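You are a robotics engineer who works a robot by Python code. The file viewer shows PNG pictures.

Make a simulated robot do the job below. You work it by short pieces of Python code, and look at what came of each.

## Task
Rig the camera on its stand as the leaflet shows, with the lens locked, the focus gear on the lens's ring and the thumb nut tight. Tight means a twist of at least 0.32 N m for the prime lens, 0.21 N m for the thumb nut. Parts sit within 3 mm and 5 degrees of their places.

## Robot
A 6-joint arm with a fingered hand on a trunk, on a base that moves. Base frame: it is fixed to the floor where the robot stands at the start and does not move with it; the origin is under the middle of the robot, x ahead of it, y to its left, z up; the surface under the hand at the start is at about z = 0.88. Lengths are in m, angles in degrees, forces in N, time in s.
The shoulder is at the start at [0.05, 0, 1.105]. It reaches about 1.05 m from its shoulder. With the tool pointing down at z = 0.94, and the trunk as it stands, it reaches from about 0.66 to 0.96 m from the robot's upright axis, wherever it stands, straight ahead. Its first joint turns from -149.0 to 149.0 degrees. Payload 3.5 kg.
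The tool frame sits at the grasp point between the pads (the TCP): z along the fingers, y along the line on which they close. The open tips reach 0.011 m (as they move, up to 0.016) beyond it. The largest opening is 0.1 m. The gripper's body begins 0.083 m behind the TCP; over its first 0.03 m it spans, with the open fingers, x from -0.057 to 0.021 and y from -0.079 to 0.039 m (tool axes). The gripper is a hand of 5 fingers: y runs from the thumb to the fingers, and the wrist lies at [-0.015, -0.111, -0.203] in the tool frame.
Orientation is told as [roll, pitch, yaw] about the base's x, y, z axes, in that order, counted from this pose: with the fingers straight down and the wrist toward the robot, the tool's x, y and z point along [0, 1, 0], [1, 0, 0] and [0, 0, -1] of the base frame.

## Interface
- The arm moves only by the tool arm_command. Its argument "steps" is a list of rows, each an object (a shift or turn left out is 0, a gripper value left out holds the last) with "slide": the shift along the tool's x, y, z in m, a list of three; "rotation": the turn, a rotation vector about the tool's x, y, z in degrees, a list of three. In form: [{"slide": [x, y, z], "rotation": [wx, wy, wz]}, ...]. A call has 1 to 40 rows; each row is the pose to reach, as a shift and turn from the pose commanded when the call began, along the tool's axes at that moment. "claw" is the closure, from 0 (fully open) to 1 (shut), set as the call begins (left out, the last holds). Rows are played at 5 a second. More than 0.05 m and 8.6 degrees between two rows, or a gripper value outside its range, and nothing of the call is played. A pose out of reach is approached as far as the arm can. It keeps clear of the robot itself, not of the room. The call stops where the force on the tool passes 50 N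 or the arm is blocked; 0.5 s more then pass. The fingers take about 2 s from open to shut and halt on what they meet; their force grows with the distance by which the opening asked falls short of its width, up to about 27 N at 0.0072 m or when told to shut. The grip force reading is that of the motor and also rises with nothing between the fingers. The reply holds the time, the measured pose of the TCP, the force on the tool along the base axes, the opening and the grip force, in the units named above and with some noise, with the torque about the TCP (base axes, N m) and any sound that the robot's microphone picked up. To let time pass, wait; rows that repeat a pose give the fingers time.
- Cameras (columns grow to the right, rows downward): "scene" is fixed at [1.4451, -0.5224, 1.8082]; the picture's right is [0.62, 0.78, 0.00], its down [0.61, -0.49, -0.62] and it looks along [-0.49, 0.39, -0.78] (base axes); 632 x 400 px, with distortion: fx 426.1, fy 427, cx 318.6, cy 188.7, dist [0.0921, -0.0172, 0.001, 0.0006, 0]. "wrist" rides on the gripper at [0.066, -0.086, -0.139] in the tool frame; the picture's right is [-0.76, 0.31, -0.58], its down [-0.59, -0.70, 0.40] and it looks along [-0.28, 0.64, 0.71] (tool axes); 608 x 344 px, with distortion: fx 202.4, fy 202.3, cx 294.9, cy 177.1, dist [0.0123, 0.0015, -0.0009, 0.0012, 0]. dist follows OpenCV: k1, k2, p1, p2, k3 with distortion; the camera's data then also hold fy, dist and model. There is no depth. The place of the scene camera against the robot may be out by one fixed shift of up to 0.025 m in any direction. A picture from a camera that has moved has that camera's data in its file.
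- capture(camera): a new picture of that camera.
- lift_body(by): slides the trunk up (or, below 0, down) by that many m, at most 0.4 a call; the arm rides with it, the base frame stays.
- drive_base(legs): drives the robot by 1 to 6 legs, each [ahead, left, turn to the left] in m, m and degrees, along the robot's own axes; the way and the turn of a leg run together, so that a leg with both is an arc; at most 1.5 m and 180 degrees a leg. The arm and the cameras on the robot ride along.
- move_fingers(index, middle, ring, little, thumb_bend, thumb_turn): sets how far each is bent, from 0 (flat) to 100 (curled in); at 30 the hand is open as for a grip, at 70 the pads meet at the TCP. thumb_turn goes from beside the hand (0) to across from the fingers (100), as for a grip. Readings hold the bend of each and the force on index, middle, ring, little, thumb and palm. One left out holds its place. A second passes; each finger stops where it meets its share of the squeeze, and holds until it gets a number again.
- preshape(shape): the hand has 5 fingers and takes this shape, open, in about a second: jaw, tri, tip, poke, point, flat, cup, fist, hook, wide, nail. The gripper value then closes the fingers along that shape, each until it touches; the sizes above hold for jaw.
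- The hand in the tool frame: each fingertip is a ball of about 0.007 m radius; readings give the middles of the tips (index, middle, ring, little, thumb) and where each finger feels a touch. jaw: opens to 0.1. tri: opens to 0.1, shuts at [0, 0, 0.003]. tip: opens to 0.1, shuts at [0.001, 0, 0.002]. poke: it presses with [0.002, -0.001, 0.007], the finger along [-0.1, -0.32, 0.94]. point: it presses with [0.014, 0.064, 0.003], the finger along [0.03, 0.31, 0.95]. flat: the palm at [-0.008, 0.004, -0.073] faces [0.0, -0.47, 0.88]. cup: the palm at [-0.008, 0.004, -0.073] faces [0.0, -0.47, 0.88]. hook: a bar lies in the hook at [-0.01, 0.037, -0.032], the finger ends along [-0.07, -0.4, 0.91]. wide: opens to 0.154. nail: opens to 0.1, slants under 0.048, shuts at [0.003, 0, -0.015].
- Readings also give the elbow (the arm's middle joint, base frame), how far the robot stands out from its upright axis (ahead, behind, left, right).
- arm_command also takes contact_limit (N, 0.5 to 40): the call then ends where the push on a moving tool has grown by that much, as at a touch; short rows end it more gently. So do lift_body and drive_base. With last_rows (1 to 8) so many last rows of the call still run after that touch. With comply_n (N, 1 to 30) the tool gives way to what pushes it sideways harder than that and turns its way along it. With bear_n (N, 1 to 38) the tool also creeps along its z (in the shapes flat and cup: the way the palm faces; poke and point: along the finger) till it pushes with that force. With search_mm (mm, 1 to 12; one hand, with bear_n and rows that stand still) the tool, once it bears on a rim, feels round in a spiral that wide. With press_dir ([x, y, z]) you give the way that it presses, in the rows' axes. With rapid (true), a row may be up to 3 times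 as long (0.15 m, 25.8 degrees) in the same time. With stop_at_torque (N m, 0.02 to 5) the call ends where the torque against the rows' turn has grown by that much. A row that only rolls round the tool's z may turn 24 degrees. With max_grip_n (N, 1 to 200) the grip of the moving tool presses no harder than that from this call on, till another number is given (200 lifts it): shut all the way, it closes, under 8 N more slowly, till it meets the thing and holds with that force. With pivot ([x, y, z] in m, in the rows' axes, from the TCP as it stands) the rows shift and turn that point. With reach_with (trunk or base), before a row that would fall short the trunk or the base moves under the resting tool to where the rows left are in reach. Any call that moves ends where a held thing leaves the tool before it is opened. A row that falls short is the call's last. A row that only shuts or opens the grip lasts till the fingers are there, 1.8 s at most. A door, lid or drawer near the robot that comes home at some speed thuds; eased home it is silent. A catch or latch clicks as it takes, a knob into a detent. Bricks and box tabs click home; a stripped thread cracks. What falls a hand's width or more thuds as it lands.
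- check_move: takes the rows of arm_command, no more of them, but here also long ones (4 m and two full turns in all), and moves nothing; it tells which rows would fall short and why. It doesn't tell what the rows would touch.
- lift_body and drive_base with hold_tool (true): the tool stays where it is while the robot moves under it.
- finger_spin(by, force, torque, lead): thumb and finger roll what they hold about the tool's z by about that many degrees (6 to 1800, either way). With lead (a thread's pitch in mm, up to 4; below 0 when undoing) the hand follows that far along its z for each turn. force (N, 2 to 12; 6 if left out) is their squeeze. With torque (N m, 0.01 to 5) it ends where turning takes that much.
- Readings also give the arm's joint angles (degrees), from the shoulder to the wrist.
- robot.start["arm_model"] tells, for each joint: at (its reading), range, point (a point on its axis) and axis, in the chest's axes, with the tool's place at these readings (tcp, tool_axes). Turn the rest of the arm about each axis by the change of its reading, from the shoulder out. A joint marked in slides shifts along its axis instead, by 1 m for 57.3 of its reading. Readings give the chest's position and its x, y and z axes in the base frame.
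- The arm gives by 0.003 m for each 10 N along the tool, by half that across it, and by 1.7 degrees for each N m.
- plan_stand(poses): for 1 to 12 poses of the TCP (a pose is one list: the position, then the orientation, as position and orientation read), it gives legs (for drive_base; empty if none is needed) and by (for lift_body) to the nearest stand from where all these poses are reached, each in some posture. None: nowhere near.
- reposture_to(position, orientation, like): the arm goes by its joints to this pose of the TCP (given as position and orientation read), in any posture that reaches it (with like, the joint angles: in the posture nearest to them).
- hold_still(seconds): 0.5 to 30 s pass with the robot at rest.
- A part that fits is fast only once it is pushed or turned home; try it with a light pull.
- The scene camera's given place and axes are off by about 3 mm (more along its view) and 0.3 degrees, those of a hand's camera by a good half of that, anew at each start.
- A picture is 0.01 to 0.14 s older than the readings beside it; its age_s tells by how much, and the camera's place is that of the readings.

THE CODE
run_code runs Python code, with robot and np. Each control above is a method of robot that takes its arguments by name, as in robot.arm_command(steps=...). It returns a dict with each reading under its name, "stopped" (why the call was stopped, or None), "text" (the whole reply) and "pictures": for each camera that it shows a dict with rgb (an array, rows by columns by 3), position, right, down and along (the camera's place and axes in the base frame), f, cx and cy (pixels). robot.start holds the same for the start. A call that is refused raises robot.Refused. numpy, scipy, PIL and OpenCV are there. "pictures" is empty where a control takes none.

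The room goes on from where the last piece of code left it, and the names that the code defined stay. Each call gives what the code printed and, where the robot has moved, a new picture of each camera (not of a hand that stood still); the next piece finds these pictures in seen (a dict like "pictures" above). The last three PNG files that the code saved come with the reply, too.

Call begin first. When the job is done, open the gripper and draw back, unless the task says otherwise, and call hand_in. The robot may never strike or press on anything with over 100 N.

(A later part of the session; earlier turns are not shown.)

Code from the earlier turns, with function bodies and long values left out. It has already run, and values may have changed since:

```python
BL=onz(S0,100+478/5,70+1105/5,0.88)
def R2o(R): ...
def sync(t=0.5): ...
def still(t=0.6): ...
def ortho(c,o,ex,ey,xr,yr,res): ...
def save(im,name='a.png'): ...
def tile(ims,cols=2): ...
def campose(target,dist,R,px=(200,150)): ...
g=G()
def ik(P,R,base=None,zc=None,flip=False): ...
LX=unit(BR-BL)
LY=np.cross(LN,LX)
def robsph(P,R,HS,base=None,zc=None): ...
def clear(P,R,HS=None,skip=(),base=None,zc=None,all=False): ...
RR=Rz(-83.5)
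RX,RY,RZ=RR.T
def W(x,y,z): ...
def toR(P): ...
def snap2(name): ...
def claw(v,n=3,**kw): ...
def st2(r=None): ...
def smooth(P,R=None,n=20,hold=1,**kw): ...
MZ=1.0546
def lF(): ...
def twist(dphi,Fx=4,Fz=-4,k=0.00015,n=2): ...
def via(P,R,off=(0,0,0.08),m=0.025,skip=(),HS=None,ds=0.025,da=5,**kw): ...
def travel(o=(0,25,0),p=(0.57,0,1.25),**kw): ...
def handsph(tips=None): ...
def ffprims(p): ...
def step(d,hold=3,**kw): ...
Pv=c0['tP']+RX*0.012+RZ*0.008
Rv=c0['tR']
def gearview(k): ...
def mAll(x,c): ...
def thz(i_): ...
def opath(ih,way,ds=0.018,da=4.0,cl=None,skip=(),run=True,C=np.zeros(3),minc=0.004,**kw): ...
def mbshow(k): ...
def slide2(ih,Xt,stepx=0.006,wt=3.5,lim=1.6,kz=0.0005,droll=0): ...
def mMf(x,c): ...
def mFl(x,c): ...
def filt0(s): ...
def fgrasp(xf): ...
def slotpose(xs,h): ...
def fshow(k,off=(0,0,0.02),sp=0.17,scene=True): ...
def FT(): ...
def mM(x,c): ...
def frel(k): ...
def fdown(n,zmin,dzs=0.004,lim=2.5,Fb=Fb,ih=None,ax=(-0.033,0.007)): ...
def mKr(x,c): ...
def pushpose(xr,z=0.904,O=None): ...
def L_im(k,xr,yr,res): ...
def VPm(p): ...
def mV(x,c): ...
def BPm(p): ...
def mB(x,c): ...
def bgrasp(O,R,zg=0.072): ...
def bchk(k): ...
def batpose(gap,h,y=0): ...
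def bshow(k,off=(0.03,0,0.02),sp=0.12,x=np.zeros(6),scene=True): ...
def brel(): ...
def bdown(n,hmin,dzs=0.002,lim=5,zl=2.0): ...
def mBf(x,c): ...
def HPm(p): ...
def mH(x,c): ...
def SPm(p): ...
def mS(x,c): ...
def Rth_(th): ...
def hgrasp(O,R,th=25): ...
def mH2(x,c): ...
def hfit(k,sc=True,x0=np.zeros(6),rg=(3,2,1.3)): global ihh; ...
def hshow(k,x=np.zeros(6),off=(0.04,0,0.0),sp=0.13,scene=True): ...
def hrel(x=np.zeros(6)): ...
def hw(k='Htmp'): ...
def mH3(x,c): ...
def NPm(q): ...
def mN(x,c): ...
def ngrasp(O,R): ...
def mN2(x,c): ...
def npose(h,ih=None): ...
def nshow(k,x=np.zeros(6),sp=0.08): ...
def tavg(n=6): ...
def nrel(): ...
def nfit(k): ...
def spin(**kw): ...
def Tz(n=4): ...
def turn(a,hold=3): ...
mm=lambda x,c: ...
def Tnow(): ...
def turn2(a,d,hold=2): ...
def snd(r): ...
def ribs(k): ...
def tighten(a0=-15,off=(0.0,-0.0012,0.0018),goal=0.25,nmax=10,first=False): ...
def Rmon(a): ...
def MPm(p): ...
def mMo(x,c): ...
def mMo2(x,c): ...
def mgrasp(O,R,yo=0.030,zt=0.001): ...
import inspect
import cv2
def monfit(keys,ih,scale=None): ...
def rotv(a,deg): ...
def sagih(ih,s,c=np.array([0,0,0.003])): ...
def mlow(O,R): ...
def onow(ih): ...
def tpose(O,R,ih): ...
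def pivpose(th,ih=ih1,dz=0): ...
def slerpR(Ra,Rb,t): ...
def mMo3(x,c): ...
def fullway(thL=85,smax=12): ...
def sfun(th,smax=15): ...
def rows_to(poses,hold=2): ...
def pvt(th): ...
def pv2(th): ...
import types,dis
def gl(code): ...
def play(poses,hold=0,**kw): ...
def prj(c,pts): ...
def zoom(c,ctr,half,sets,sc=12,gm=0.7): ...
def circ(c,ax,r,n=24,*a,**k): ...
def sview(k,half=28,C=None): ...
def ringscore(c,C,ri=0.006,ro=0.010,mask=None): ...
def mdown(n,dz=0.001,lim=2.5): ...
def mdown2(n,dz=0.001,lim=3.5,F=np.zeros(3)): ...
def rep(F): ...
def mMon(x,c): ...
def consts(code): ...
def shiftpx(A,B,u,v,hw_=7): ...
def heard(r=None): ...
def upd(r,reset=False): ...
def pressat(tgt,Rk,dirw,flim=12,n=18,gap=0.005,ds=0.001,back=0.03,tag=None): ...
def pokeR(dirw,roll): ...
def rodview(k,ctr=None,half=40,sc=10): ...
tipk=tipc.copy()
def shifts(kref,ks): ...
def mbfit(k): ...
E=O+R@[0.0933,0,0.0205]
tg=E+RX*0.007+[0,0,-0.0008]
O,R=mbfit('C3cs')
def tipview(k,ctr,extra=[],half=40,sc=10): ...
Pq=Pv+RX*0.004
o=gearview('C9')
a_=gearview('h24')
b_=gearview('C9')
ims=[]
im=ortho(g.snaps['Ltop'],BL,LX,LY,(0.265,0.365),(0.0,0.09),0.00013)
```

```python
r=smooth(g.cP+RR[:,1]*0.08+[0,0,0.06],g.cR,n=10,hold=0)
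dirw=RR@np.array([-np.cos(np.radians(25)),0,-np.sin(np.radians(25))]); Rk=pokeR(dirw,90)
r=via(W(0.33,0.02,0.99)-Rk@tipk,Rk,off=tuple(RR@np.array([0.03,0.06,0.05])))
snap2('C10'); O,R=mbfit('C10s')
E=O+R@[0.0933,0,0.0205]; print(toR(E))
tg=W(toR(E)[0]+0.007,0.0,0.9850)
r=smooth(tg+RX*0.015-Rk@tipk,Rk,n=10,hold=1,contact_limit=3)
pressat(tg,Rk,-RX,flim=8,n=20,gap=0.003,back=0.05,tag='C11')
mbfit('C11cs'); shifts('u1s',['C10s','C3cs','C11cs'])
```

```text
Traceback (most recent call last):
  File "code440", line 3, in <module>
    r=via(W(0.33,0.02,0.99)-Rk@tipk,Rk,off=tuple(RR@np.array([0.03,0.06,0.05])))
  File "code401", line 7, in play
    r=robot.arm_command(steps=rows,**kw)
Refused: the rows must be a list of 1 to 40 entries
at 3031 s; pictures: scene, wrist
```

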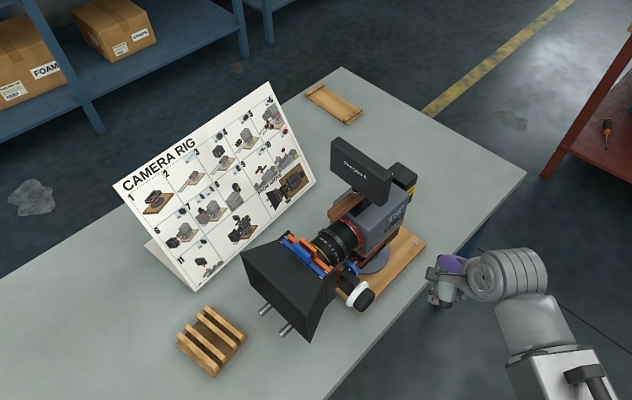

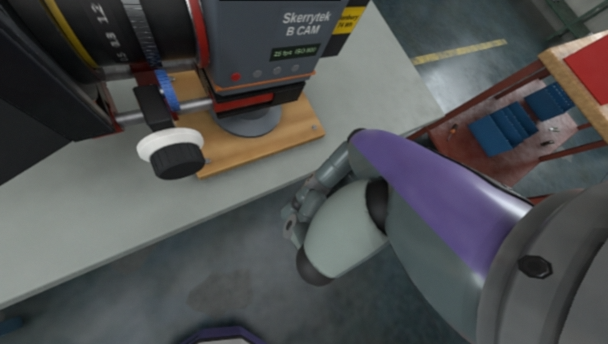

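```python
_play1=play
def play(poses,hold=0,**kw):
    poses=list(poses)+[poses[-1]]*hold
    for i in range(0,len(poses),40):
        r=_play1(poses[i:i+40],0,**kw)
        if r['stopped']: break
    return r
sync()
r=via(W(0.33,0.02,0.99)-Rk@tipk,Rk,off=tuple(RR@np.array([0.03,0.06,0.05])))
st2()
snap2('C10'); O,R=mbfit('C10s')
E=O+R@[0.0933,0,0.0205]; print(toR(E))
tg=W(toR(E)[0]+0.007,0.0,0.9850)
r=smooth(tg+RX*0.015-Rk@tipk,Rk,n=10,hold=1,contact_limit=3)
pressat(tg,Rk,-RX,flim=8,n=20,gap=0.003,back=0.05,tag='C11')
mbfit('C11cs'); shifts('u1s',['C10s','C3cs','C11cs'])
```

```text
3042.0 [ 1.152  -0.442   0.9927] [-0.5, 0.7, 0.1] [0.02, 0.02, -0.02] [0.0, 0.0, 0.0, 0.0, 0.1, 0.0] []
C10s [0.167  0.0004 0.9675 0.3767 1.534  1.0116] ring [ 0.1593 -0.0003  1.0537] hood [0.2623 0.0015 1.0509]
[0.2608 0.0019 0.9855]
[ 0.2696 -0.0006  0.9851] [ 0.2 -0.  -0.3] [0.1, 0.0, 0.0, 0.1, 0.0, 0.0]
[0.269  0.0008 0.9857] [-0.2  0.2 -0.5] [0.0, 0.0, 0.1, 0.0, 0.0, 0.1]
[ 0.2683 -0.0006  0.9856] [-0.4 -0.1 -0.2] [0.3, 0.1, 0.1, 0.0, 0.0, 0.0]
[ 0.2681 -0.0014  0.9837] [ 0.2  0.  -0.4] [0.7, 0.0, 0.1, 0.0, 0.0, 0.0]
[ 0.2667 -0.0023  0.985 ] [ 1.9  0.1 -0.6] [3.0, 0.0, 0.0, 0.0, 0.0, 0.0]
[ 0.2659 -0.0011  0.9845] [ 4.2 -0.1 -1.6] [5.1, 0.0, 0.0, 0.1, 0.1, 0.1]
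[ 0.2654 -0.0013  0.9843] [ 5.5  0.1 -2.5] [7.6, 0.0, 0.0, 0.0, 0.0, 0.1]
[ 0.2661 -0.0021  0.9841] [ 7.6 -0.9 -4.6] [10.0, 0.1, 0.1, 0.1, 0.1, 0.0]
[ 0.2659 -0.0022  0.9842] [10.6 -0.3 -5.7] [12.8, 0.1, 0.0, 0.0, 0.0, 0.0]
C11cs [0.1666 0.0005 0.968  0.2856 1.7906 0.7498] ring [ 0.1593 -0.      1.0541] hood [0.2622 0.0013 1.0509]
C10s   hoodL -0.72,+1.06 | hoodR +0.98,+0.20 | rodL     --      | rodR -0.09,+0.09 | knob -0.01,-0.02 | gear -0.18,+0.08 | blue     --      | plate -0.01,-0.01
C3cs   hoodL -0.14,+0.31 | hoodR +0.22,+0.11 | rodL     --      | rodR     --      | knob -0.05,+0.02 | gear -0.10,+0.09 | blue     --      | plate +0.01,-0.05
C11cs  hoodL -0.74,+1.04 | hoodR +0.96,+0.15 | rodL     --      | rodR -0.19,+0.14 | knob -0.09,+0.07 | gear -0.16,+0.08 | blue     --      | plate -0.00,-0.03
at 3061 s; pictures: scene, wrist
```

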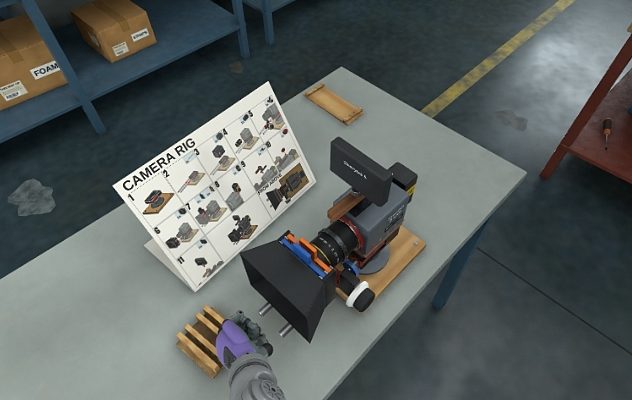

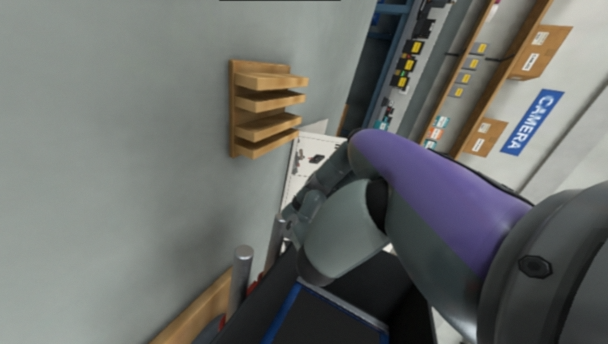

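```python
tg=W(0.2635,0.0,0.9785)
print(clear(tg-[0,0,0.004]-Rk@tipk,Rk,skip=('mb',)))
r=smooth(tg+RX*0.02-[0,0,0.004]-Rk@tipk,Rk,n=8,hold=1,contact_limit=3)
r=smooth(tg-[0,0,0.004]-Rk@tipk,Rk,n=8,hold=3,contact_limit=3)
Fb=RR.T@np.array(still(1.0)['mean force']); print(Fb,g.r['finger forces'])
nup=0
for i in range(12):
    F=step([-0.0004,0,0.001],hold=3)-Fb; nup+=1
    print(np.round(toR(g.P+g.R@tipk),4),np.round(F,1),g.r['finger forces'])
    if np.linalg.norm(F)>5: break
snap2('C12'); mbfit('C12s')
for i in range(nup):
    F=step([0.0002,0,-0.001],hold=1)-Fb
    if g.r['finger forces'][0]<0.3: break
r=smooth(g.cP+RX*0.015-[0,0,0.002],g.cR,n=6,hold=0)
r=smooth(g.cP+RX*0.045+[0,0,0.01],g.cR,n=8,hold=2)
snap2('C13'); mbfit('C13s'); shifts('u1s',['C3cs','C11cs','C12s','C13s']); print(g.sounds)
```

```text
(0.0050826423107077565, 'rod1')
[ 0.1874 -0.122   0.03  ] [0.1, 0.0, 0.0, 0.1, 0.0, 0.0]
[ 0.2624 -0.0012  0.9749] [-0.4  0.1 -0. ] [0.0, 0.1, 0.0, 0.0, 0.1, 0.0]
[ 0.2618 -0.0019  0.9768] [-0.3  0.4  0.3] [0.0, 0.1, 0.0, 0.0, 0.1, 0.1]
[ 0.2621 -0.0013  0.9793] [-0.1  0.3 -0.5] [0.4, 0.1, 0.0, 0.1, 0.0, 0.1]
[ 0.262  -0.0014  0.9792] [-0.2 -0.3 -0.6] [0.5, 0.0, 0.0, 0.0, 0.0, 0.0]
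[ 0.2618 -0.0024  0.9791] [ 0.9  0.1 -2. ] [2.8, 0.1, 0.0, 0.0, 0.0, 0.0]
[ 0.2614 -0.0024  0.9795] [ 2.4 -0.6 -3. ] [4.1, 0.0, 0.1, 0.1, 0.0, 0.1]
[ 0.2612 -0.0028  0.9816] [ 3.8 -0.6 -4.2] [5.7, 0.0, 0.0, 0.0, 0.1, 0.1]
C12s [0.1663 0.0002 0.9684 0.4509 1.0885 0.0451] ring [ 0.1579 -0.0005  1.0544] hood [ 0.2609 -0.0004  1.0525]
C13s [0.1673 0.0004 0.9674 0.5548 0.8617 0.3257] ring [ 0.1586 -0.0005  1.0534] hood [0.2616 0.0001 1.0519]
C3cs   hoodL -0.14,+0.31 | hoodR +0.22,+0.11 | rodL     --      | rodR     --      | knob -0.05,+0.02 | gear -0.10,+0.09 | blue     --      | plate +0.01,-0.05
C11cs  hoodL -0.74,+1.04 | hoodR +0.96,+0.15 | rodL     --      | rodR -0.19,+0.14 | knob -0.09,+0.07 | gear -0.16,+0.08 | blue     --      | plate -0.00,-0.03
C12s   hoodL +0.31,-0.42 | hoodR -0.34,+0.15 | rodL     --      | rodR     --      | knob -0.05,+0.06 | gear -0.04,+0.16 | blue     --      | plate -0.01,+0.01
C13s   hoodL -0.02,+0.13 | hoodR +0.11,-0.01 | rodL     --      | rodR -0.07,+0.11 | knob -0.07,+0.06 | gear -0.10,+0.14 | blue     --      | plate +0.05,-0.07
[(2827.3, ['heard: snap'])]
at 3082 s; pictures: scene, wrist
```

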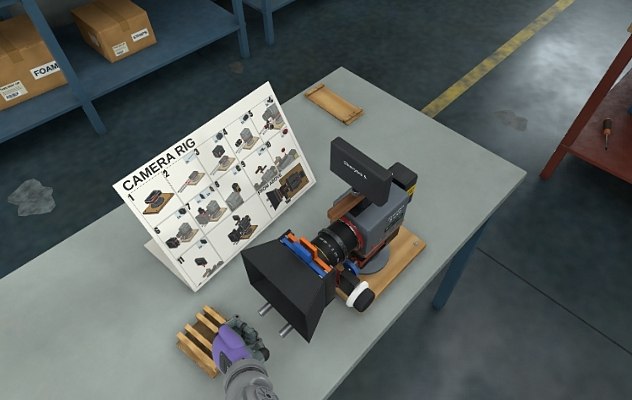

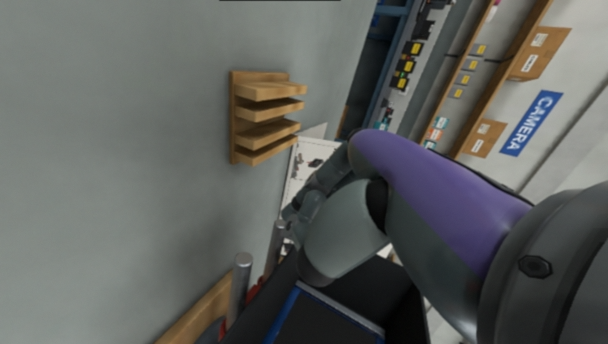

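```python
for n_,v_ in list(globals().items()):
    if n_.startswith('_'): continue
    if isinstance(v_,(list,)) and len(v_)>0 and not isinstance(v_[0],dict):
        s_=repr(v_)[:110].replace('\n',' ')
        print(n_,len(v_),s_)
print(g.phi)
print([ (i.opname[:9],i.argrepr) for i in dis.get_instructions(twist) if i.opname.startswith(('LOAD','STORE'))])
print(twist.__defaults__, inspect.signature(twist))
```

```text
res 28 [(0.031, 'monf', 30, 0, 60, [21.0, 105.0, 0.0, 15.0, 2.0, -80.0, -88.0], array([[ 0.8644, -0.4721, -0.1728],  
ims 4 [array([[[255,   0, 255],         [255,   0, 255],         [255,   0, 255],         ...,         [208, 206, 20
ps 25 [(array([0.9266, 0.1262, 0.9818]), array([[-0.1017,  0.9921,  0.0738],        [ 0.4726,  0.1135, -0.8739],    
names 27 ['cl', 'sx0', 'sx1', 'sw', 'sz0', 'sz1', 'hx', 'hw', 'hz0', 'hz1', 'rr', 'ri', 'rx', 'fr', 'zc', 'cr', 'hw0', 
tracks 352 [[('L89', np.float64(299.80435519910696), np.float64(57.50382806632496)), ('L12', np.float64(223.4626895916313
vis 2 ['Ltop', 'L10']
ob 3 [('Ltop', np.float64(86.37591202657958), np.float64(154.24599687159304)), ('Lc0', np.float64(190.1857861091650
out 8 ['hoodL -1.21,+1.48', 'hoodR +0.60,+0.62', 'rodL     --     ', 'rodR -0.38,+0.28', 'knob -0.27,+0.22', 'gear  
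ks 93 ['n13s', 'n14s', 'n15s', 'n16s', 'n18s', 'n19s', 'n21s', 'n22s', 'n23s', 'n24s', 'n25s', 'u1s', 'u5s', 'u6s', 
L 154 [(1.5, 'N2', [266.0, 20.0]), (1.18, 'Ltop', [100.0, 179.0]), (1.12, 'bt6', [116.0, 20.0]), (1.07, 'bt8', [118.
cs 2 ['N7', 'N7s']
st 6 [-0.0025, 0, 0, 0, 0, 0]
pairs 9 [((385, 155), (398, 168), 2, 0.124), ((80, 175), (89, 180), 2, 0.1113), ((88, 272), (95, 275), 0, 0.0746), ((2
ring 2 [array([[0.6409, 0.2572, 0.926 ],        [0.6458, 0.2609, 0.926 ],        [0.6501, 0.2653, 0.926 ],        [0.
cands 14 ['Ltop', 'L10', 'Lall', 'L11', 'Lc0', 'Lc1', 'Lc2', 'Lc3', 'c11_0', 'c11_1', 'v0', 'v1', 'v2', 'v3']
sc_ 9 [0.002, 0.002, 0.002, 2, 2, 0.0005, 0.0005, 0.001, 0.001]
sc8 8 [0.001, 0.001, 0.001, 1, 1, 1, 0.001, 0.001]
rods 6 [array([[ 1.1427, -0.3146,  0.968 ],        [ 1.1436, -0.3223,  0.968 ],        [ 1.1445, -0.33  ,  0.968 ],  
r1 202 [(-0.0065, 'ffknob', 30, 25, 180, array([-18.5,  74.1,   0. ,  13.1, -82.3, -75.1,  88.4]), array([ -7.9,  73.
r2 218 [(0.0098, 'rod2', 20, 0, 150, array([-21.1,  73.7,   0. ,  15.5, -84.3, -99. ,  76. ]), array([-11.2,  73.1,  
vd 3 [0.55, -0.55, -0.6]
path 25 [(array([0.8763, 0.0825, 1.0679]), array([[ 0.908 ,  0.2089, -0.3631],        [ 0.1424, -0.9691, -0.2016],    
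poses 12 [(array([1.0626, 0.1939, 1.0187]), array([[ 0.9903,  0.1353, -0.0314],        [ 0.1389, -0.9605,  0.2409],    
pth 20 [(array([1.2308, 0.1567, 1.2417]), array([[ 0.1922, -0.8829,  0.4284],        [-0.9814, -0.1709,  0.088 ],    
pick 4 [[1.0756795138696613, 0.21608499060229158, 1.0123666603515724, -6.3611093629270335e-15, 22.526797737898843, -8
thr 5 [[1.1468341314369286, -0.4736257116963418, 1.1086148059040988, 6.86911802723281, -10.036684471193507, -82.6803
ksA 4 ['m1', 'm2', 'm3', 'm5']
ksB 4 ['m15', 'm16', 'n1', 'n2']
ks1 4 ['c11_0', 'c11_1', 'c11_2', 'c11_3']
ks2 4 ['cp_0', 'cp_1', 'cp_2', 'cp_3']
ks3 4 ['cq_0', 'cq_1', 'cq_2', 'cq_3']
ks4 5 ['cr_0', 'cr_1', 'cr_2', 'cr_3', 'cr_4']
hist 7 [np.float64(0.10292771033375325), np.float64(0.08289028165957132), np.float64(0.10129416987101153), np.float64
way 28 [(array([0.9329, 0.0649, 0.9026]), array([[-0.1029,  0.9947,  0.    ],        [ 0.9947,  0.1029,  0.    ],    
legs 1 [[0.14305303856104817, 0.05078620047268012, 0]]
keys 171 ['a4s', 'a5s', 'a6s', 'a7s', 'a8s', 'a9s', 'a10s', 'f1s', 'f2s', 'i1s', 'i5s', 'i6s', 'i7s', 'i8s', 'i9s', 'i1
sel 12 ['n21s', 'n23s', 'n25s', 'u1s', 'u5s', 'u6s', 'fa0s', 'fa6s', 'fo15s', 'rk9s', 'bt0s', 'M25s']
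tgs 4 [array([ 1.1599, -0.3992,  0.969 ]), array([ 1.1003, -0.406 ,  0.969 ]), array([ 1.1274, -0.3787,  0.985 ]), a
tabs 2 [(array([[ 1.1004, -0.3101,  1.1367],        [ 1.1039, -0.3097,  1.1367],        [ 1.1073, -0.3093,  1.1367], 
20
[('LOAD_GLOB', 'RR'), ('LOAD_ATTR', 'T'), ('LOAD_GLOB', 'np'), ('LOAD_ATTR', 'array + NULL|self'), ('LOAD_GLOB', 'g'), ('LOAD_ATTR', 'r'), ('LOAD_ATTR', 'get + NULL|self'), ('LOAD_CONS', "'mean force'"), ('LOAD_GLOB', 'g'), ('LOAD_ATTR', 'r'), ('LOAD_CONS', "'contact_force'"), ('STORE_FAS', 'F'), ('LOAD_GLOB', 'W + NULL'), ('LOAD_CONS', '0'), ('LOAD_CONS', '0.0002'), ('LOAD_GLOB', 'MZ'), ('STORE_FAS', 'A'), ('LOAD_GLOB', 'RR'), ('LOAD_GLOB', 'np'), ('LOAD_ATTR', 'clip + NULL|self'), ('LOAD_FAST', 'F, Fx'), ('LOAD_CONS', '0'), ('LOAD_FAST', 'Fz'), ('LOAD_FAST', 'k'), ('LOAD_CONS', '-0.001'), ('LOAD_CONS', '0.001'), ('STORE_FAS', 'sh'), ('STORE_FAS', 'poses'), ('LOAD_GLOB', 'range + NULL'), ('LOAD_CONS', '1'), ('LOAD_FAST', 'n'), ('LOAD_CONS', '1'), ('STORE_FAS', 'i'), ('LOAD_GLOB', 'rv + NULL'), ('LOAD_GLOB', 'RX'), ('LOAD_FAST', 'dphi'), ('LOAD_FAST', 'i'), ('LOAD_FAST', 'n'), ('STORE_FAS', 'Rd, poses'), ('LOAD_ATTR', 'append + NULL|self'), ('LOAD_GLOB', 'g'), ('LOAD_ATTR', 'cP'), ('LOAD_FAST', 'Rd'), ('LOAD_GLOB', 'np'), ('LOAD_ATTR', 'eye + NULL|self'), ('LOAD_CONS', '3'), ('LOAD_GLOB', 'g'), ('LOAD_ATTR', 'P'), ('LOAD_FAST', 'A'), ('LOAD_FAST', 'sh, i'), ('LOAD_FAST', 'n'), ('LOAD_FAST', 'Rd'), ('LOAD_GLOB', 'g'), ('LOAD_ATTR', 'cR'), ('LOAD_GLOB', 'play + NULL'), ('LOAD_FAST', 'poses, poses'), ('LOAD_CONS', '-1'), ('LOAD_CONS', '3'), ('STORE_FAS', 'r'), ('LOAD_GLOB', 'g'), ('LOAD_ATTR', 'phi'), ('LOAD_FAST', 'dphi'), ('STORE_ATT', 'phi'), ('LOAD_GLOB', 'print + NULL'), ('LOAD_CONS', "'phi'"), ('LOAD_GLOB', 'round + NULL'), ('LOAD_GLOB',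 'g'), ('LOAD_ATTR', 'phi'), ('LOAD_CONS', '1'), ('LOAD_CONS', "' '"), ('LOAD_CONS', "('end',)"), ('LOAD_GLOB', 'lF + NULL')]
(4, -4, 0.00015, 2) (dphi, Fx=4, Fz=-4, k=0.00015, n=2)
at 3082 s; pictures: none, as the robot has not moved
```

```python
allk=list(g.snaps.keys()); i0=allk.index('m1'); i1=allk.index('g0')
ks=[k for k in allk[i0:i1] if not k.endswith('s')]
for k in ks:
    c=g.snaps[k]
    if 'tP' in c: print(k,np.round(toR(c['tP']),4),'z',np.round(RR.T@c['tR'][:,2],3),'y',np.round(RR.T@c['tR'][:,1],3),np.round(c['base'],2),np.round(c['tips'][0],3))
ims=[]
for k in ['p4','p5','p6','p7','q1','q2','q3','q4','q5']:
    im=g.snaps[k]['rgb'].copy(); im=(255*(im/255.)**0.7).astype(np.uint8); cv2.putText(im,k,(5,20),0,0.7,(255,0,0),2); ims.append(im)
save(tile(ims,3),'a.png')
```

```text
m1 [-0.2382 -0.2724  1.0488] z [-0.286 -0.552 -0.783] y [ 0.655 -0.709  0.26 ] [   1.8     0.21 -174.3 ] [0.01  0.026 0.004]
m2 [-0.2842 -0.1504  0.9961] z [ 0.81  -0.287 -0.511] y [-0.498  0.123 -0.858] [   1.8     0.21 -174.3 ] [0.01  0.026 0.004]
l2 [-0.5092 -0.5008  0.9806] z [-0.255 -0.531 -0.808] y [ 0.764 -0.623  0.168] [  0.61   0.98 -82.4 ] [0.006 0.032 0.004]
l3 [-0.5174 -0.4004  0.9118] z [ 0.911 -0.412  0.007] y [ 0.412  0.911 -0.003] [  0.13   0.93 -49.  ] [0.005 0.055 0.001]
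l4 [-0.4398 -0.4338  0.9111] z [ 0.91  -0.414  0.008] y [ 0.414  0.91  -0.003] [  0.13   0.93 -49.  ] [0.006 0.039 0.004]
l5 [-0.4403 -0.4342  0.9243] z [ 0.911 -0.413  0.011] y [ 0.413  0.911 -0.002] [  0.13   0.93 -49.  ] [0.007 0.034 0.004]
l6 [-0.4166 -0.4121  1.0594] z [ 0.002  0.002 -1.   ] y [0.414 0.91  0.002] [  0.13   0.93 -49.  ] [0.006 0.036 0.004]
l7 [-0.4166 -0.4121  1.0594] z [ 0.002  0.002 -1.   ] y [0.414 0.91  0.002] [  0.13   0.93 -49.  ] [0.006 0.034 0.004]
l8 [0.1406 0.1175 1.2394] z [ 0.002 -0.003 -1.   ] y [ 0.261 -0.965  0.003] [   1.85    0.   -158.4 ] [0.004 0.031 0.004]
n1 [-0.3168  0.0154  1.0585] z [-0.385  0.005 -0.923] y [ 0.923  0.014 -0.385] [   1.61    0.7  -149.6 ] [ 0.006  0.063 -0.004]
n2 [-0.3369  0.0171  1.0116] z [-0.385  0.002 -0.923] y [ 0.923  0.012 -0.385] [   1.61    0.7  -149.6 ] [ 0.006  0.063 -0.004]
n3 [-0.3356  0.0174  1.0116] z [-0.387  0.003 -0.922] y [ 0.922  0.014 -0.387] [   1.61    0.7  -149.6 ] [0.006 0.055 0.001]
n4 [-0.336   0.0171  1.0173] z [-0.383 -0.002 -0.924] y [ 0.924  0.012 -0.383] [   1.61    0.7  -149.6 ] [0.006 0.055 0.001]
n5 [-0.3396  0.0079  1.0418] z [ 0.014  0.02  -1.   ] y [1.    0.018 0.014] [   1.61    0.7  -149.6 ] [ 0.006  0.054 -0.   ]
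n6 [-0.3396  0.0079  1.0418] z [ 0.014  0.02  -1.   ] y [1.    0.017 0.014] [   1.61    0.7  -149.6 ] [ 0.006  0.054 -0.   ]
o2 [ 0.0756 -0.1068  1.1322] z [-0.476 -0.127 -0.87 ] y [ 0.698 -0.657 -0.285] [   1.85    0.   -158.4 ] [0.006 0.027 0.004]
p2 [-0.1525 -0.542   0.999 ] z [-0.404 -0.637 -0.657] y [ 0.657  0.297 -0.693] [-0.1   0.05 -0.2 ] [0.006 0.027 0.004]
p3 [-0.1676 -0.4453  1.0215] z [ 0.279 -0.801 -0.53 ] y [ 0.803  0.497 -0.33 ] [-0.1   0.05 -0.2 ] [0.006 0.027 0.004]
p1 [-0.169  -0.4414  1.0332] z [ 0.453  0.841 -0.297] y [-0.712  0.541  0.448] [-0.26  0.05 -0.1 ] [0.006 0.027 0.004]
p4 [-0.1721 -0.4206  0.9825] z [-0.438 -0.003 -0.899] y [-0.006  1.    -0.   ] [-0.14  0.05 -0.6 ] [0.008 0.028 0.004]
p5 [-0.1705 -0.4201  0.9531] z [-0.438 -0.004 -0.899] y [-0.006  1.    -0.001] [-0.14  0.05 -0.6 ] [0.009 0.016 0.005]
p6 [-0.1716 -0.4208  0.9648] z [-0.438 -0.003 -0.899] y [-0.005  1.    -0.   ] [-0.14  0.05 -0.6 ] [0.009 0.016 0.005]
p7 [-0.2733 -0.5108  1.1567] z [-0.439 -0.002 -0.899] y [-0.006  1.     0.   ] [-0.14  0.05 -0.6 ] [0.009 0.014 0.004]
q1 [0.1286 0.0325 1.1649] z [-0.488 -0.647 -0.587] y [ 0.702 -0.69   0.177] [   1.96   -0.35 -173.6 ] [0.009 0.045 0.003]
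q2 [0.0754 0.0384 1.1586] z [-0.147  0.338 -0.93 ] y [-0.696 -0.703 -0.146] [   1.96   -0.35 -173.6 ] [0.009 0.045 0.003]
q3 [0.2881 0.0505 1.0214] z [ 0.004 -0.328 -0.945] y [-1.    -0.022  0.003] [   1.99   -0.31 -175.7 ] [0.009 0.014 0.005]
q4 [0.2924 0.0505 1.0245] z [-0.003 -0.328 -0.945] y [-1.    -0.019  0.01 ] [   1.99   -0.31 -175.7 ] [0.01  0.015 0.004]
q5 [0.2976 0.0511 1.0215] z [-0.004 -0.283 -0.959] y [-1.    -0.028  0.013] [   1.99   -0.31 -175.7 ] [0.009 0.014 0.005]
q6 [0.2883 0.0486 1.0259] z [-0.014 -0.268 -0.963] y [-1.    -0.004  0.016] [   1.99   -0.31 -175.7 ] [0.009 0.013 0.003]
f20 [0.2908 0.0493 1.0256] z [-0.016 -0.267 -0.963] y [-1.    -0.003  0.017] [   1.99   -0.31 -175.7 ] [0.01  0.015 0.004]
f21 [0.2908 0.0492 1.0256] z [-0.016 -0.267 -0.964] y [-1.    -0.003  0.017] [   1.99   -0.31 -175.7 ] [0.011 0.013 0.004]
at 3082 s; pictures: a.png
```

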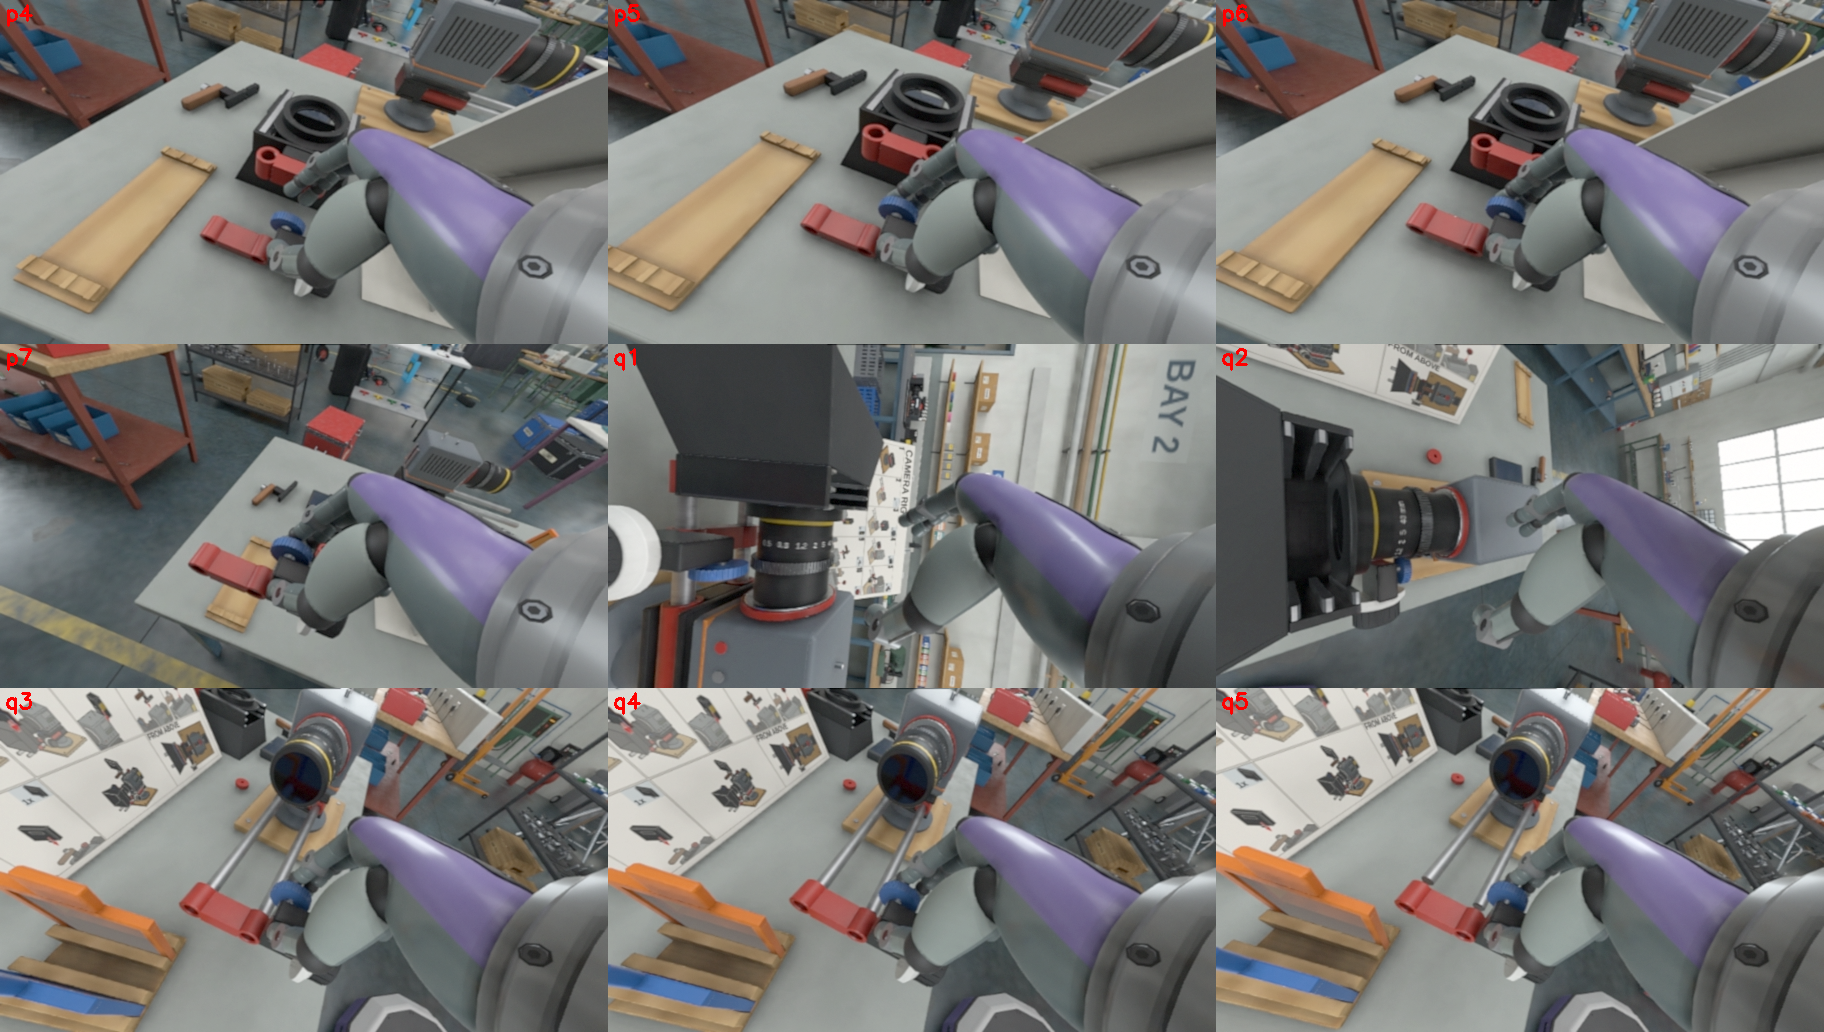

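```python
near=[k for k,c in g.snaps.items() if 'tP' in c and c['tP'] is not None and np.linalg.norm(c['tP']-W(0.13,0,1.055))<0.07]
for k in near:
    c=g.snaps[k]; print(k,c['rgb'].shape[0],np.round(toR(c['tP']),4),'z',np.round(RR.T@c['tR'][:,2],3),'y',np.round(RR.T@c['tR'][:,1],3),np.round(c['base'],2),np.round(c['tips'][0],3),np.round(c['tips'][4],3))
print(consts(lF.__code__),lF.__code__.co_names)
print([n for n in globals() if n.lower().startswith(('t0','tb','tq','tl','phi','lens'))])
```

```text
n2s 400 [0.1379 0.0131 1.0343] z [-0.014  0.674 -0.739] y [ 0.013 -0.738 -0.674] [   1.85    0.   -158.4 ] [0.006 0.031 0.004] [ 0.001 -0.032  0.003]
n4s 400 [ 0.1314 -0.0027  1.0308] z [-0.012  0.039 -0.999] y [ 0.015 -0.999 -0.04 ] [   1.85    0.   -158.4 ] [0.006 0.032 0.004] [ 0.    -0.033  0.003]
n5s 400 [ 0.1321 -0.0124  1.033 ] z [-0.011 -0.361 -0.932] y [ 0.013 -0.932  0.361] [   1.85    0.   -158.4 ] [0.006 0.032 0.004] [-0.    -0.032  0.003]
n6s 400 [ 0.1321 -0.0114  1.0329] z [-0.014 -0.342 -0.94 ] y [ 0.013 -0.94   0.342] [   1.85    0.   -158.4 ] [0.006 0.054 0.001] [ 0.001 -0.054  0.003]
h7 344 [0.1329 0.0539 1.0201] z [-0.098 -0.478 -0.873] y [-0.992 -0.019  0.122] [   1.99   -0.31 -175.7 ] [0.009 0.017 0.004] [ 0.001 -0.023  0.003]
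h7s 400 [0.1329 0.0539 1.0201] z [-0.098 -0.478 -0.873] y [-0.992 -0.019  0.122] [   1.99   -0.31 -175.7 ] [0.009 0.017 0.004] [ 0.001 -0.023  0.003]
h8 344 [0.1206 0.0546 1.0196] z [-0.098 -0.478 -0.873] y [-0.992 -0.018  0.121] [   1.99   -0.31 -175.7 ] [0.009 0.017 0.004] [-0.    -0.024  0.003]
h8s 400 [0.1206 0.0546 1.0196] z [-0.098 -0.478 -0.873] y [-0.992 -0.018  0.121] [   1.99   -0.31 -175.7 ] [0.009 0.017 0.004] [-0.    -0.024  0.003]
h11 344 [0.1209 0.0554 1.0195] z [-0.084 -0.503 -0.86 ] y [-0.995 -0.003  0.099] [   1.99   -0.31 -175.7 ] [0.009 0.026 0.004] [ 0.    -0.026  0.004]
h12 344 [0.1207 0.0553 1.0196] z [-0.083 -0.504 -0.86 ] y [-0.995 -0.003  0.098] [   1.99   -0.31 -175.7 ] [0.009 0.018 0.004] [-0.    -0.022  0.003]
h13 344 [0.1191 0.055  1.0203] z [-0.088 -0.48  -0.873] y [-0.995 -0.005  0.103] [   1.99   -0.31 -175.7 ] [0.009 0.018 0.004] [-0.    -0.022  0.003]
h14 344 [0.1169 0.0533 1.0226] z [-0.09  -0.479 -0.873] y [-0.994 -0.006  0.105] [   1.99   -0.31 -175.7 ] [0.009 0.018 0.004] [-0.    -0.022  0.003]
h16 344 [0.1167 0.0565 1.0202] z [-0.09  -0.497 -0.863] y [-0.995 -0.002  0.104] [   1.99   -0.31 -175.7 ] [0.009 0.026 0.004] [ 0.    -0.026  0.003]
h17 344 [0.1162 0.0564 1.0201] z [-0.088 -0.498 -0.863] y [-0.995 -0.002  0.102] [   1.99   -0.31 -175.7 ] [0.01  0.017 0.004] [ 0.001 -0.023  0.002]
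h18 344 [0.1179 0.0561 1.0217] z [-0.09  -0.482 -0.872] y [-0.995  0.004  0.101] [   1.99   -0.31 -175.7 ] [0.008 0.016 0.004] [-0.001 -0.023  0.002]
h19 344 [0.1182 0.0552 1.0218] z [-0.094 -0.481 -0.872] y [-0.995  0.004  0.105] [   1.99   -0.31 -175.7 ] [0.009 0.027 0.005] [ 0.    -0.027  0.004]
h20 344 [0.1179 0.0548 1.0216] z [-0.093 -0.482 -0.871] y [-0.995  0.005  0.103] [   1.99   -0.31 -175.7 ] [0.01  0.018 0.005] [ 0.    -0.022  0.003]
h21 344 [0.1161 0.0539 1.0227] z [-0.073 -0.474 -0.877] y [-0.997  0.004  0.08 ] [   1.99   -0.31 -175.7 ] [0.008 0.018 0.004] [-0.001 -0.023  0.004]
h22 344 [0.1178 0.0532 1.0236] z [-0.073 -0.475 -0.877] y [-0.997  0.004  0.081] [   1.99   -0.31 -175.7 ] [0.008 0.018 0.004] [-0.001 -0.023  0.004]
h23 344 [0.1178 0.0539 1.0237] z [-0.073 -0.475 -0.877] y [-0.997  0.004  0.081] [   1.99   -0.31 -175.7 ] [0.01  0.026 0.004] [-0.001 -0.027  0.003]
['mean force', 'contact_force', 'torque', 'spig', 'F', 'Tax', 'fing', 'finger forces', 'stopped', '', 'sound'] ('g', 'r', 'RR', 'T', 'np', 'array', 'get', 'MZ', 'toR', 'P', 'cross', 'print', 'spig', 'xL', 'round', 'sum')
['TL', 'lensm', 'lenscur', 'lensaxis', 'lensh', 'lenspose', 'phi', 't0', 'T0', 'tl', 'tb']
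at 3082 s; pictures: none, as the robot has not moved
```

```python
r=smooth(g.cP+RX*0.02+RR[:,1]*0.10+[0,0,0.10],g.cR,n=12,hold=0)
travel()
upd(robot.preshape(shape='tri'))
print(g.P,R2o(g.R),g.r['robot x, y, heading'])
cs_=robot.capture(camera='scene')['pictures']['scene']
def bp(c,u,v,z):
    K=np.array([[c['f'],0,c['cx']],[0,c['fy'],c['cy']],[0,0,1.]])
    n_=cv2.undistortPoints(np.array([[[u,v]]],float),K,np.array(c['dist'],float))[0,0]
    d_=n_[0]*np.array(c['right'])+n_[1]*np.array(c['down'])+np.array(c['along'])
    return np.array(c['position'])+d_*(z-c['position'][2])/d_[2]
for u,v in [(103,132),(245,56),(269,43)]: print(np.round(bp(cs_,u,v,0),2))
for u,v in [(341,67),(0,278),(526,173)]: print('table',np.round(bp(cs_,u,v,0.88),2))
HS=handsph(); print(type(HS),len(HS)); print(np.round(np.array(HS),3) if not isinstance(HS,tuple) else [np.round(a,3) for a in HS])
print(consts(robsph.__code__))
```

```text
[ 1.3609 -0.5048  1.2503] [  -0.5   25.  -172.7] [1.9261, -0.4356, -172.8]
[-0.8  -0.36  0.  ]
[-0.93  0.7  -0.  ]
[-0.96  0.93  0.  ]
table [0.49 0.34 0.88]
table [ 0.62 -0.8   0.88]
table [1.19 0.42 0.88]
<class 'numpy.ndarray'> 103
[[-0.015 -0.111 -0.203  0.042]
 [-0.015 -0.094 -0.18   0.042]
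 [-0.015 -0.077 -0.158  0.042]
 [-0.015 -0.06  -0.135  0.042]
 [-0.015 -0.111 -0.203  0.05 ]
 [ 0.066 -0.084 -0.135  0.022]
 [-0.04  -0.045 -0.118  0.02 ]
 [-0.04  -0.032 -0.111  0.02 ]
 [-0.04  -0.02  -0.105  0.02 ]
 [-0.04  -0.007 -0.098  0.02 ]
 [-0.04   0.005 -0.092  0.02 ]
 [-0.04   0.018 -0.085  0.02 ]
 [-0.018 -0.045 -0.118  0.02 ]
 [-0.018 -0.032 -0.111  0.02 ]
 [-0.018 -0.02  -0.105  0.02 ]
 [-0.018 -0.007 -0.098  0.02 ]
 [-0.018  0.005 -0.092  0.02 ]
 [-0.018  0.018 -0.085  0.02 ]
 [ 0.004 -0.045 -0.118  0.02 ]
 [ 0.004 -0.032 -0.111  0.02 ]
 [ 0.004 -0.02  -0.105  0.02 ]
 [ 0.004 -0.007 -0.098  0.02 ]
 [ 0.004  0.005 -0.092  0.02 ]
 [ 0.004  0.018 -0.085  0.02 ]
 [ 0.012  0.034 -0.078  0.01 ]
 [ 0.012  0.038 -0.071  0.01 ]
 [ 0.011  0.042 -0.064  0.01 ]
 [ 0.011  0.046 -0.057  0.01 ]
 [ 0.011  0.05  -0.05   0.01 ]
 [ 0.01   0.054 -0.044  0.01 ]
 [ 0.01   0.058 -0.037  0.01 ]
 [ 0.01   0.058 -0.037  0.008]
 [ 0.01   0.057 -0.031  0.008]
 [ 0.009  0.057 -0.024  0.008]
 [ 0.009  0.056 -0.018  0.008]
 [ 0.008  0.056 -0.012  0.008]
 [ 0.008  0.055 -0.006  0.008]
 [ 0.008  0.054  0.001  0.008]
 [-0.008  0.034 -0.078  0.01 ]
 [-0.008  0.037 -0.072  0.01 ]
 [-0.008  0.041 -0.066  0.01 ]
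 [-0.008  0.044 -0.06   0.01 ]
 [-0.008  0.047 -0.053  0.01 ]
 [-0.008  0.051 -0.047  0.01 ]
 [-0.009  0.054 -0.041  0.01 ]
 [-0.009  0.057 -0.035  0.01 ]
 [-0.009  0.057 -0.035  0.008]
 [-0.009  0.057 -0.029  0.008]
 [-0.009  0.056 -0.024  0.008]
 [-0.009  0.056 -0.018  0.008]
 [-0.009  0.055 -0.013  0.008]
 [-0.009  0.054 -0.007  0.008]
 [-0.009  0.054 -0.002  0.008]
 [-0.009  0.053  0.004  0.008]
 [-0.028  0.034 -0.078  0.01 ]
 [-0.028  0.033 -0.07   0.01 ]
 [-0.027  0.031 -0.063  0.01 ]
 [-0.027  0.03  -0.055  0.01 ]
 [-0.026  0.029 -0.047  0.01 ]
 [-0.026  0.027 -0.04   0.01 ]
 [-0.025  0.026 -0.032  0.01 ]
 [-0.025  0.026 -0.032  0.009]
 [-0.025  0.02  -0.03   0.009]
 [-0.026  0.013 -0.029  0.009]
 [-0.026  0.006 -0.028  0.009]
 [-0.026  0.    -0.026  0.009]
 [-0.026  0.    -0.026  0.008]
 [-0.026 -0.004 -0.03   0.008]
 [-0.025 -0.008 -0.034  0.008]
 [-0.025 -0.013 -0.037  0.008]
 [-0.024 -0.017 -0.041  0.008]
 [-0.047  0.034 -0.078  0.01 ]
 [-0.046  0.033 -0.07   0.01 ]
 [-0.045  0.031 -0.063  0.01 ]
 [-0.045  0.03  -0.055  0.01 ]
 [-0.044  0.029 -0.047  0.01 ]
 [-0.043  0.027 -0.04   0.01 ]
 [-0.042  0.026 -0.032  0.01 ]
 [-0.042  0.026 -0.032  0.009]
 [-0.042  0.02  -0.03   0.009]
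 [-0.041  0.013 -0.029  0.009]
 [-0.041  0.006 -0.028  0.009]
 [-0.041  0.    -0.026  0.009]
 [-0.041  0.    -0.026  0.008]
 [-0.039 -0.003 -0.031  0.008]
 [-0.038 -0.006 -0.035  0.008]
 [-0.037 -0.01  -0.04   0.008]
 [-0.035 -0.013 -0.045  0.008]
 [-0.034 -0.016 -0.049  0.008]
 [ 0.003 -0.025 -0.085  0.014]
 [ 0.002 -0.03  -0.076  0.014]
 [ 0.002 -0.034 -0.067  0.014]
 [ 0.001 -0.039 -0.058  0.014]
 [ 0.001 -0.044 -0.049  0.014]
 [ 0.    -0.049 -0.04   0.014]
 [ 0.    -0.049 -0.04   0.009]
 [ 0.    -0.049 -0.034  0.009]
 [ 0.    -0.05  -0.028  0.009]
 [ 0.    -0.051 -0.021  0.009]
 [ 0.    -0.052 -0.015  0.009]
 [ 0.    -0.052 -0.009  0.009]
 [ 0.    -0.053 -0.003  0.009]
 [ 0.    -0.054  0.004  0.009]]
['robot x, y, heading', 'chest position', (0.049, 0, 0)]
at 3089 s; pictures: scene, wrist
```

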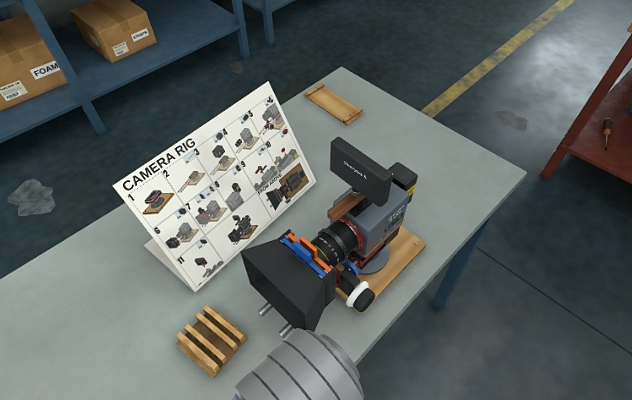

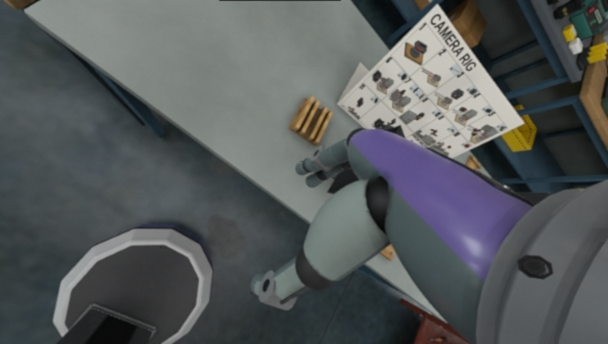

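```python
upd(robot.preshape(shape='jaw')); claw(0.0,n=3)
print(g.r['gripper_width'],g.r['fingertips'])
HSj=handsph()
def rb(x0,x1,y0,y1,z0,z1): return {'c':W((x0+x1)/2,(y0+y1)/2,(z0+z1)/2),'h':np.array([x1-x0,y1-y0,z1-z0])/2,'R':RR.copy()}
mb_old=g.obs.pop('mb')
g.obs['mbring']=rb(0.153,0.166,-0.044,0.044,1.01,1.098)
g.obs['mbframe']=rb(0.164,0.198,-0.062,0.062,0.994,1.112)
g.obs['mbhood1']=rb(0.196,0.23,-0.074,0.074,0.99,1.115)
g.obs['mbhood2']=rb(0.23,0.264,-0.087,0.087,0.984,1.121)
g.obs['mbclamp']=rb(0.167,0.194,-0.043,0.043,0.954,0.996)
g.obs['ffbridge']=rb(0.108,0.136,-0.042,0.042,0.956,0.981)
g.obs['mount']=rb(0.064,0.082,-0.047,0.047,1.008,1.102)
AX=W(0,0,MZ)
def lgrasp(e,dep,X=0.133,yaw=0):
    ce,se=np.cos(np.radians(e)),np.sin(np.radians(e))
    z_=RR@np.array([0,ce,-se]); y_=RR@np.array([0,-se,-ce]); x_=np.cross(y_,z_)
    R_=np.c_[x_,y_,z_]@rotv([0,1,0],yaw)
    return W(X,0,MZ)+R_[:,2]*dep,R_
for base in [(0.15,-0.25,6),(0.1,-0.1,0)]:
  for e in [10,15,20,25,30]:
    for dep in [0.01,0.022]:
        P_,R_=lgrasp(e,dep); q,o_=ik(P_,R_,base=base,zc=1.21)
        al=clear(P_,R_,HS=HSj,skip=('lens',),base=base,zc=1.21,all=True)
        print(base,e,dep,np.round(q),o_,al if not isinstance(al,dict) else sorted([(round(v,3),k) for k,v in al.items()])[:6])
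```

```text
0.0974 [[0.006, 0.0557, -0.0005], [-0.0103, 0.0564, 0.0039], [-0.028, 0.0565, 0.0011], [-0.0437, 0.053, -0.0209], [-0.0001, -0.0566, 0.0026]]
(0.15, -0.25, 6) 10 0.01 [  7.  89.   0.  15.   7. -46. 170.] True [(-0.003, 'mount'), (-0.002, 'leaf'), (0.001, 'mbring'), (0.008, 'ffbridge')]
(0.15, -0.25, 6) 10 0.022 [  7.  89.   0.  16.   7. -46. 170.] True [(-0.005, 'mount'), (-0.003, 'leaf'), (-0.0, 'mbring'), (0.006, 'ffbridge')]
(0.15, -0.25, 6) 15 0.01 [  7.  90.   0.  16.   6. -52. 171.] True [(-0.003, 'mount'), (0.001, 'mbring'), (0.008, 'ffbridge'), (0.009, 'leaf')]
(0.15, -0.25, 6) 15 0.022 [  6.  90.   0.  16.   6. -52. 171.] True [(-0.005, 'mount'), (-0.0, 'mbring'), (0.004, 'ffbridge'), (0.006, 'leaf')]
(0.15, -0.25, 6) 20 0.01 [  6.  91.   0.  17.   4. -58. 172.] True [(-0.002, 'mount'), (0.001, 'mbring'), (0.008, 'ffbridge'), (0.01, 'mbframe')]
(0.15, -0.25, 6) 20 0.022 [  6.  91.   0.  17.   4. -58. 172.] True [(-0.005, 'mount'), (0.0, 'mbring'), (0.004, 'ffbridge'), (0.007, 'mbframe')]
(0.15, -0.25, 6) 25 0.01 [  6.  92.   0.  18.   4. -64. 172.] False [(-0.002, 'mount'), (0.002, 'mbring'), (0.009, 'ffbridge'), (0.01, 'mbframe')]
(0.15, -0.25, 6) 25 0.022 [  6.  92.   0.  18.   4. -64. 172.] False [(-0.004, 'mount'), (0.001, 'mbring'), (0.004, 'ffbridge'), (0.007, 'mbframe')]
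(0.15, -0.25, 6) 30 0.01 [  6.  93.   0.  18.   3. -70. 173.] False [(-0.001, 'mount'), (0.004, 'mbring'), (0.009, 'mbframe'), (0.01, 'ffbridge')]
(0.15, -0.25, 6) 30 0.022 [  6.  92.   0.  19.   3. -69. 173.] False [(-0.003, 'mount'), (0.001, 'mbring'), (0.004, 'ffbridge'), (0.007, 'mbframe')]
(0.1, -0.1, 0) 10 0.01 [ 11.  89.   0.  19.  16. -49. 156.] True [(-0.003, 'mount'), (-0.0, 'leaf'), (0.001, 'mbring'), (0.008, 'ffbridge')]
(0.1, -0.1, 0) 10 0.022 [ 11.  89.   0.  19.  16. -48. 156.] False [(-0.005, 'mount'), (-0.003, 'leaf'), (-0.0, 'mbring'), (0.006, 'ffbridge')]
(0.1, -0.1, 0) 15 0.01 [ 11.  90.   0.  20.  13. -54. 158.] False [(-0.003, 'mount'), (0.001, 'mbring'), (0.008, 'ffbridge'), (0.009, 'leaf')]
(0.1, -0.1, 0) 15 0.022 [ 11.  90.   0.  20.  13. -54. 159.] False [(-0.005, 'mount'), (-0.0, 'mbring'), (0.004, 'ffbridge'), (0.006, 'leaf')]
(0.1, -0.1, 0) 20 0.01 [ 10.  91.   0.  20.  11. -60. 160.] False [(-0.002, 'mount'), (0.001, 'mbring'), (0.008, 'ffbridge'), (0.01, 'mbframe')]
(0.1, -0.1, 0) 20 0.022 [ 10.  91.   0.  21.  10. -59. 160.] False [(-0.005, 'mount'), (0.0, 'mbring'), (0.004, 'ffbridge'), (0.007, 'mbframe')]
(0.1, -0.1, 0) 25 0.01 [ 10.  92.   0.  21.   8. -65. 162.] False [(-0.002, 'mount'), (0.002, 'mbring'), (0.009, 'ffbridge'), (0.01, 'mbframe')]
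(0.1, -0.1, 0) 25 0.022 [ 10.  91.   0.  22.   8. -65. 162.] False [(-0.004, 'mount'), (0.001, 'mbring'), (0.004, 'ffbridge'), (0.007, 'mbframe')]
(0.1, -0.1, 0) 30 0.01 [ 10.  92.   0.  22.   7. -70. 163.] False [(-0.001, 'mount'), (0.004, 'mbring'), (0.009, 'mbframe'), (0.01, 'ffbridge')]
(0.1, -0.1, 0) 30 0.022 [ 10.  92.   0.  23.   7. -70. 163.] False [(-0.003, 'mount'), (0.001, 'mbring'), (0.004, 'ffbridge'), (0.007, 'mbframe')]
at 3091 s; pictures: scene, wrist
```

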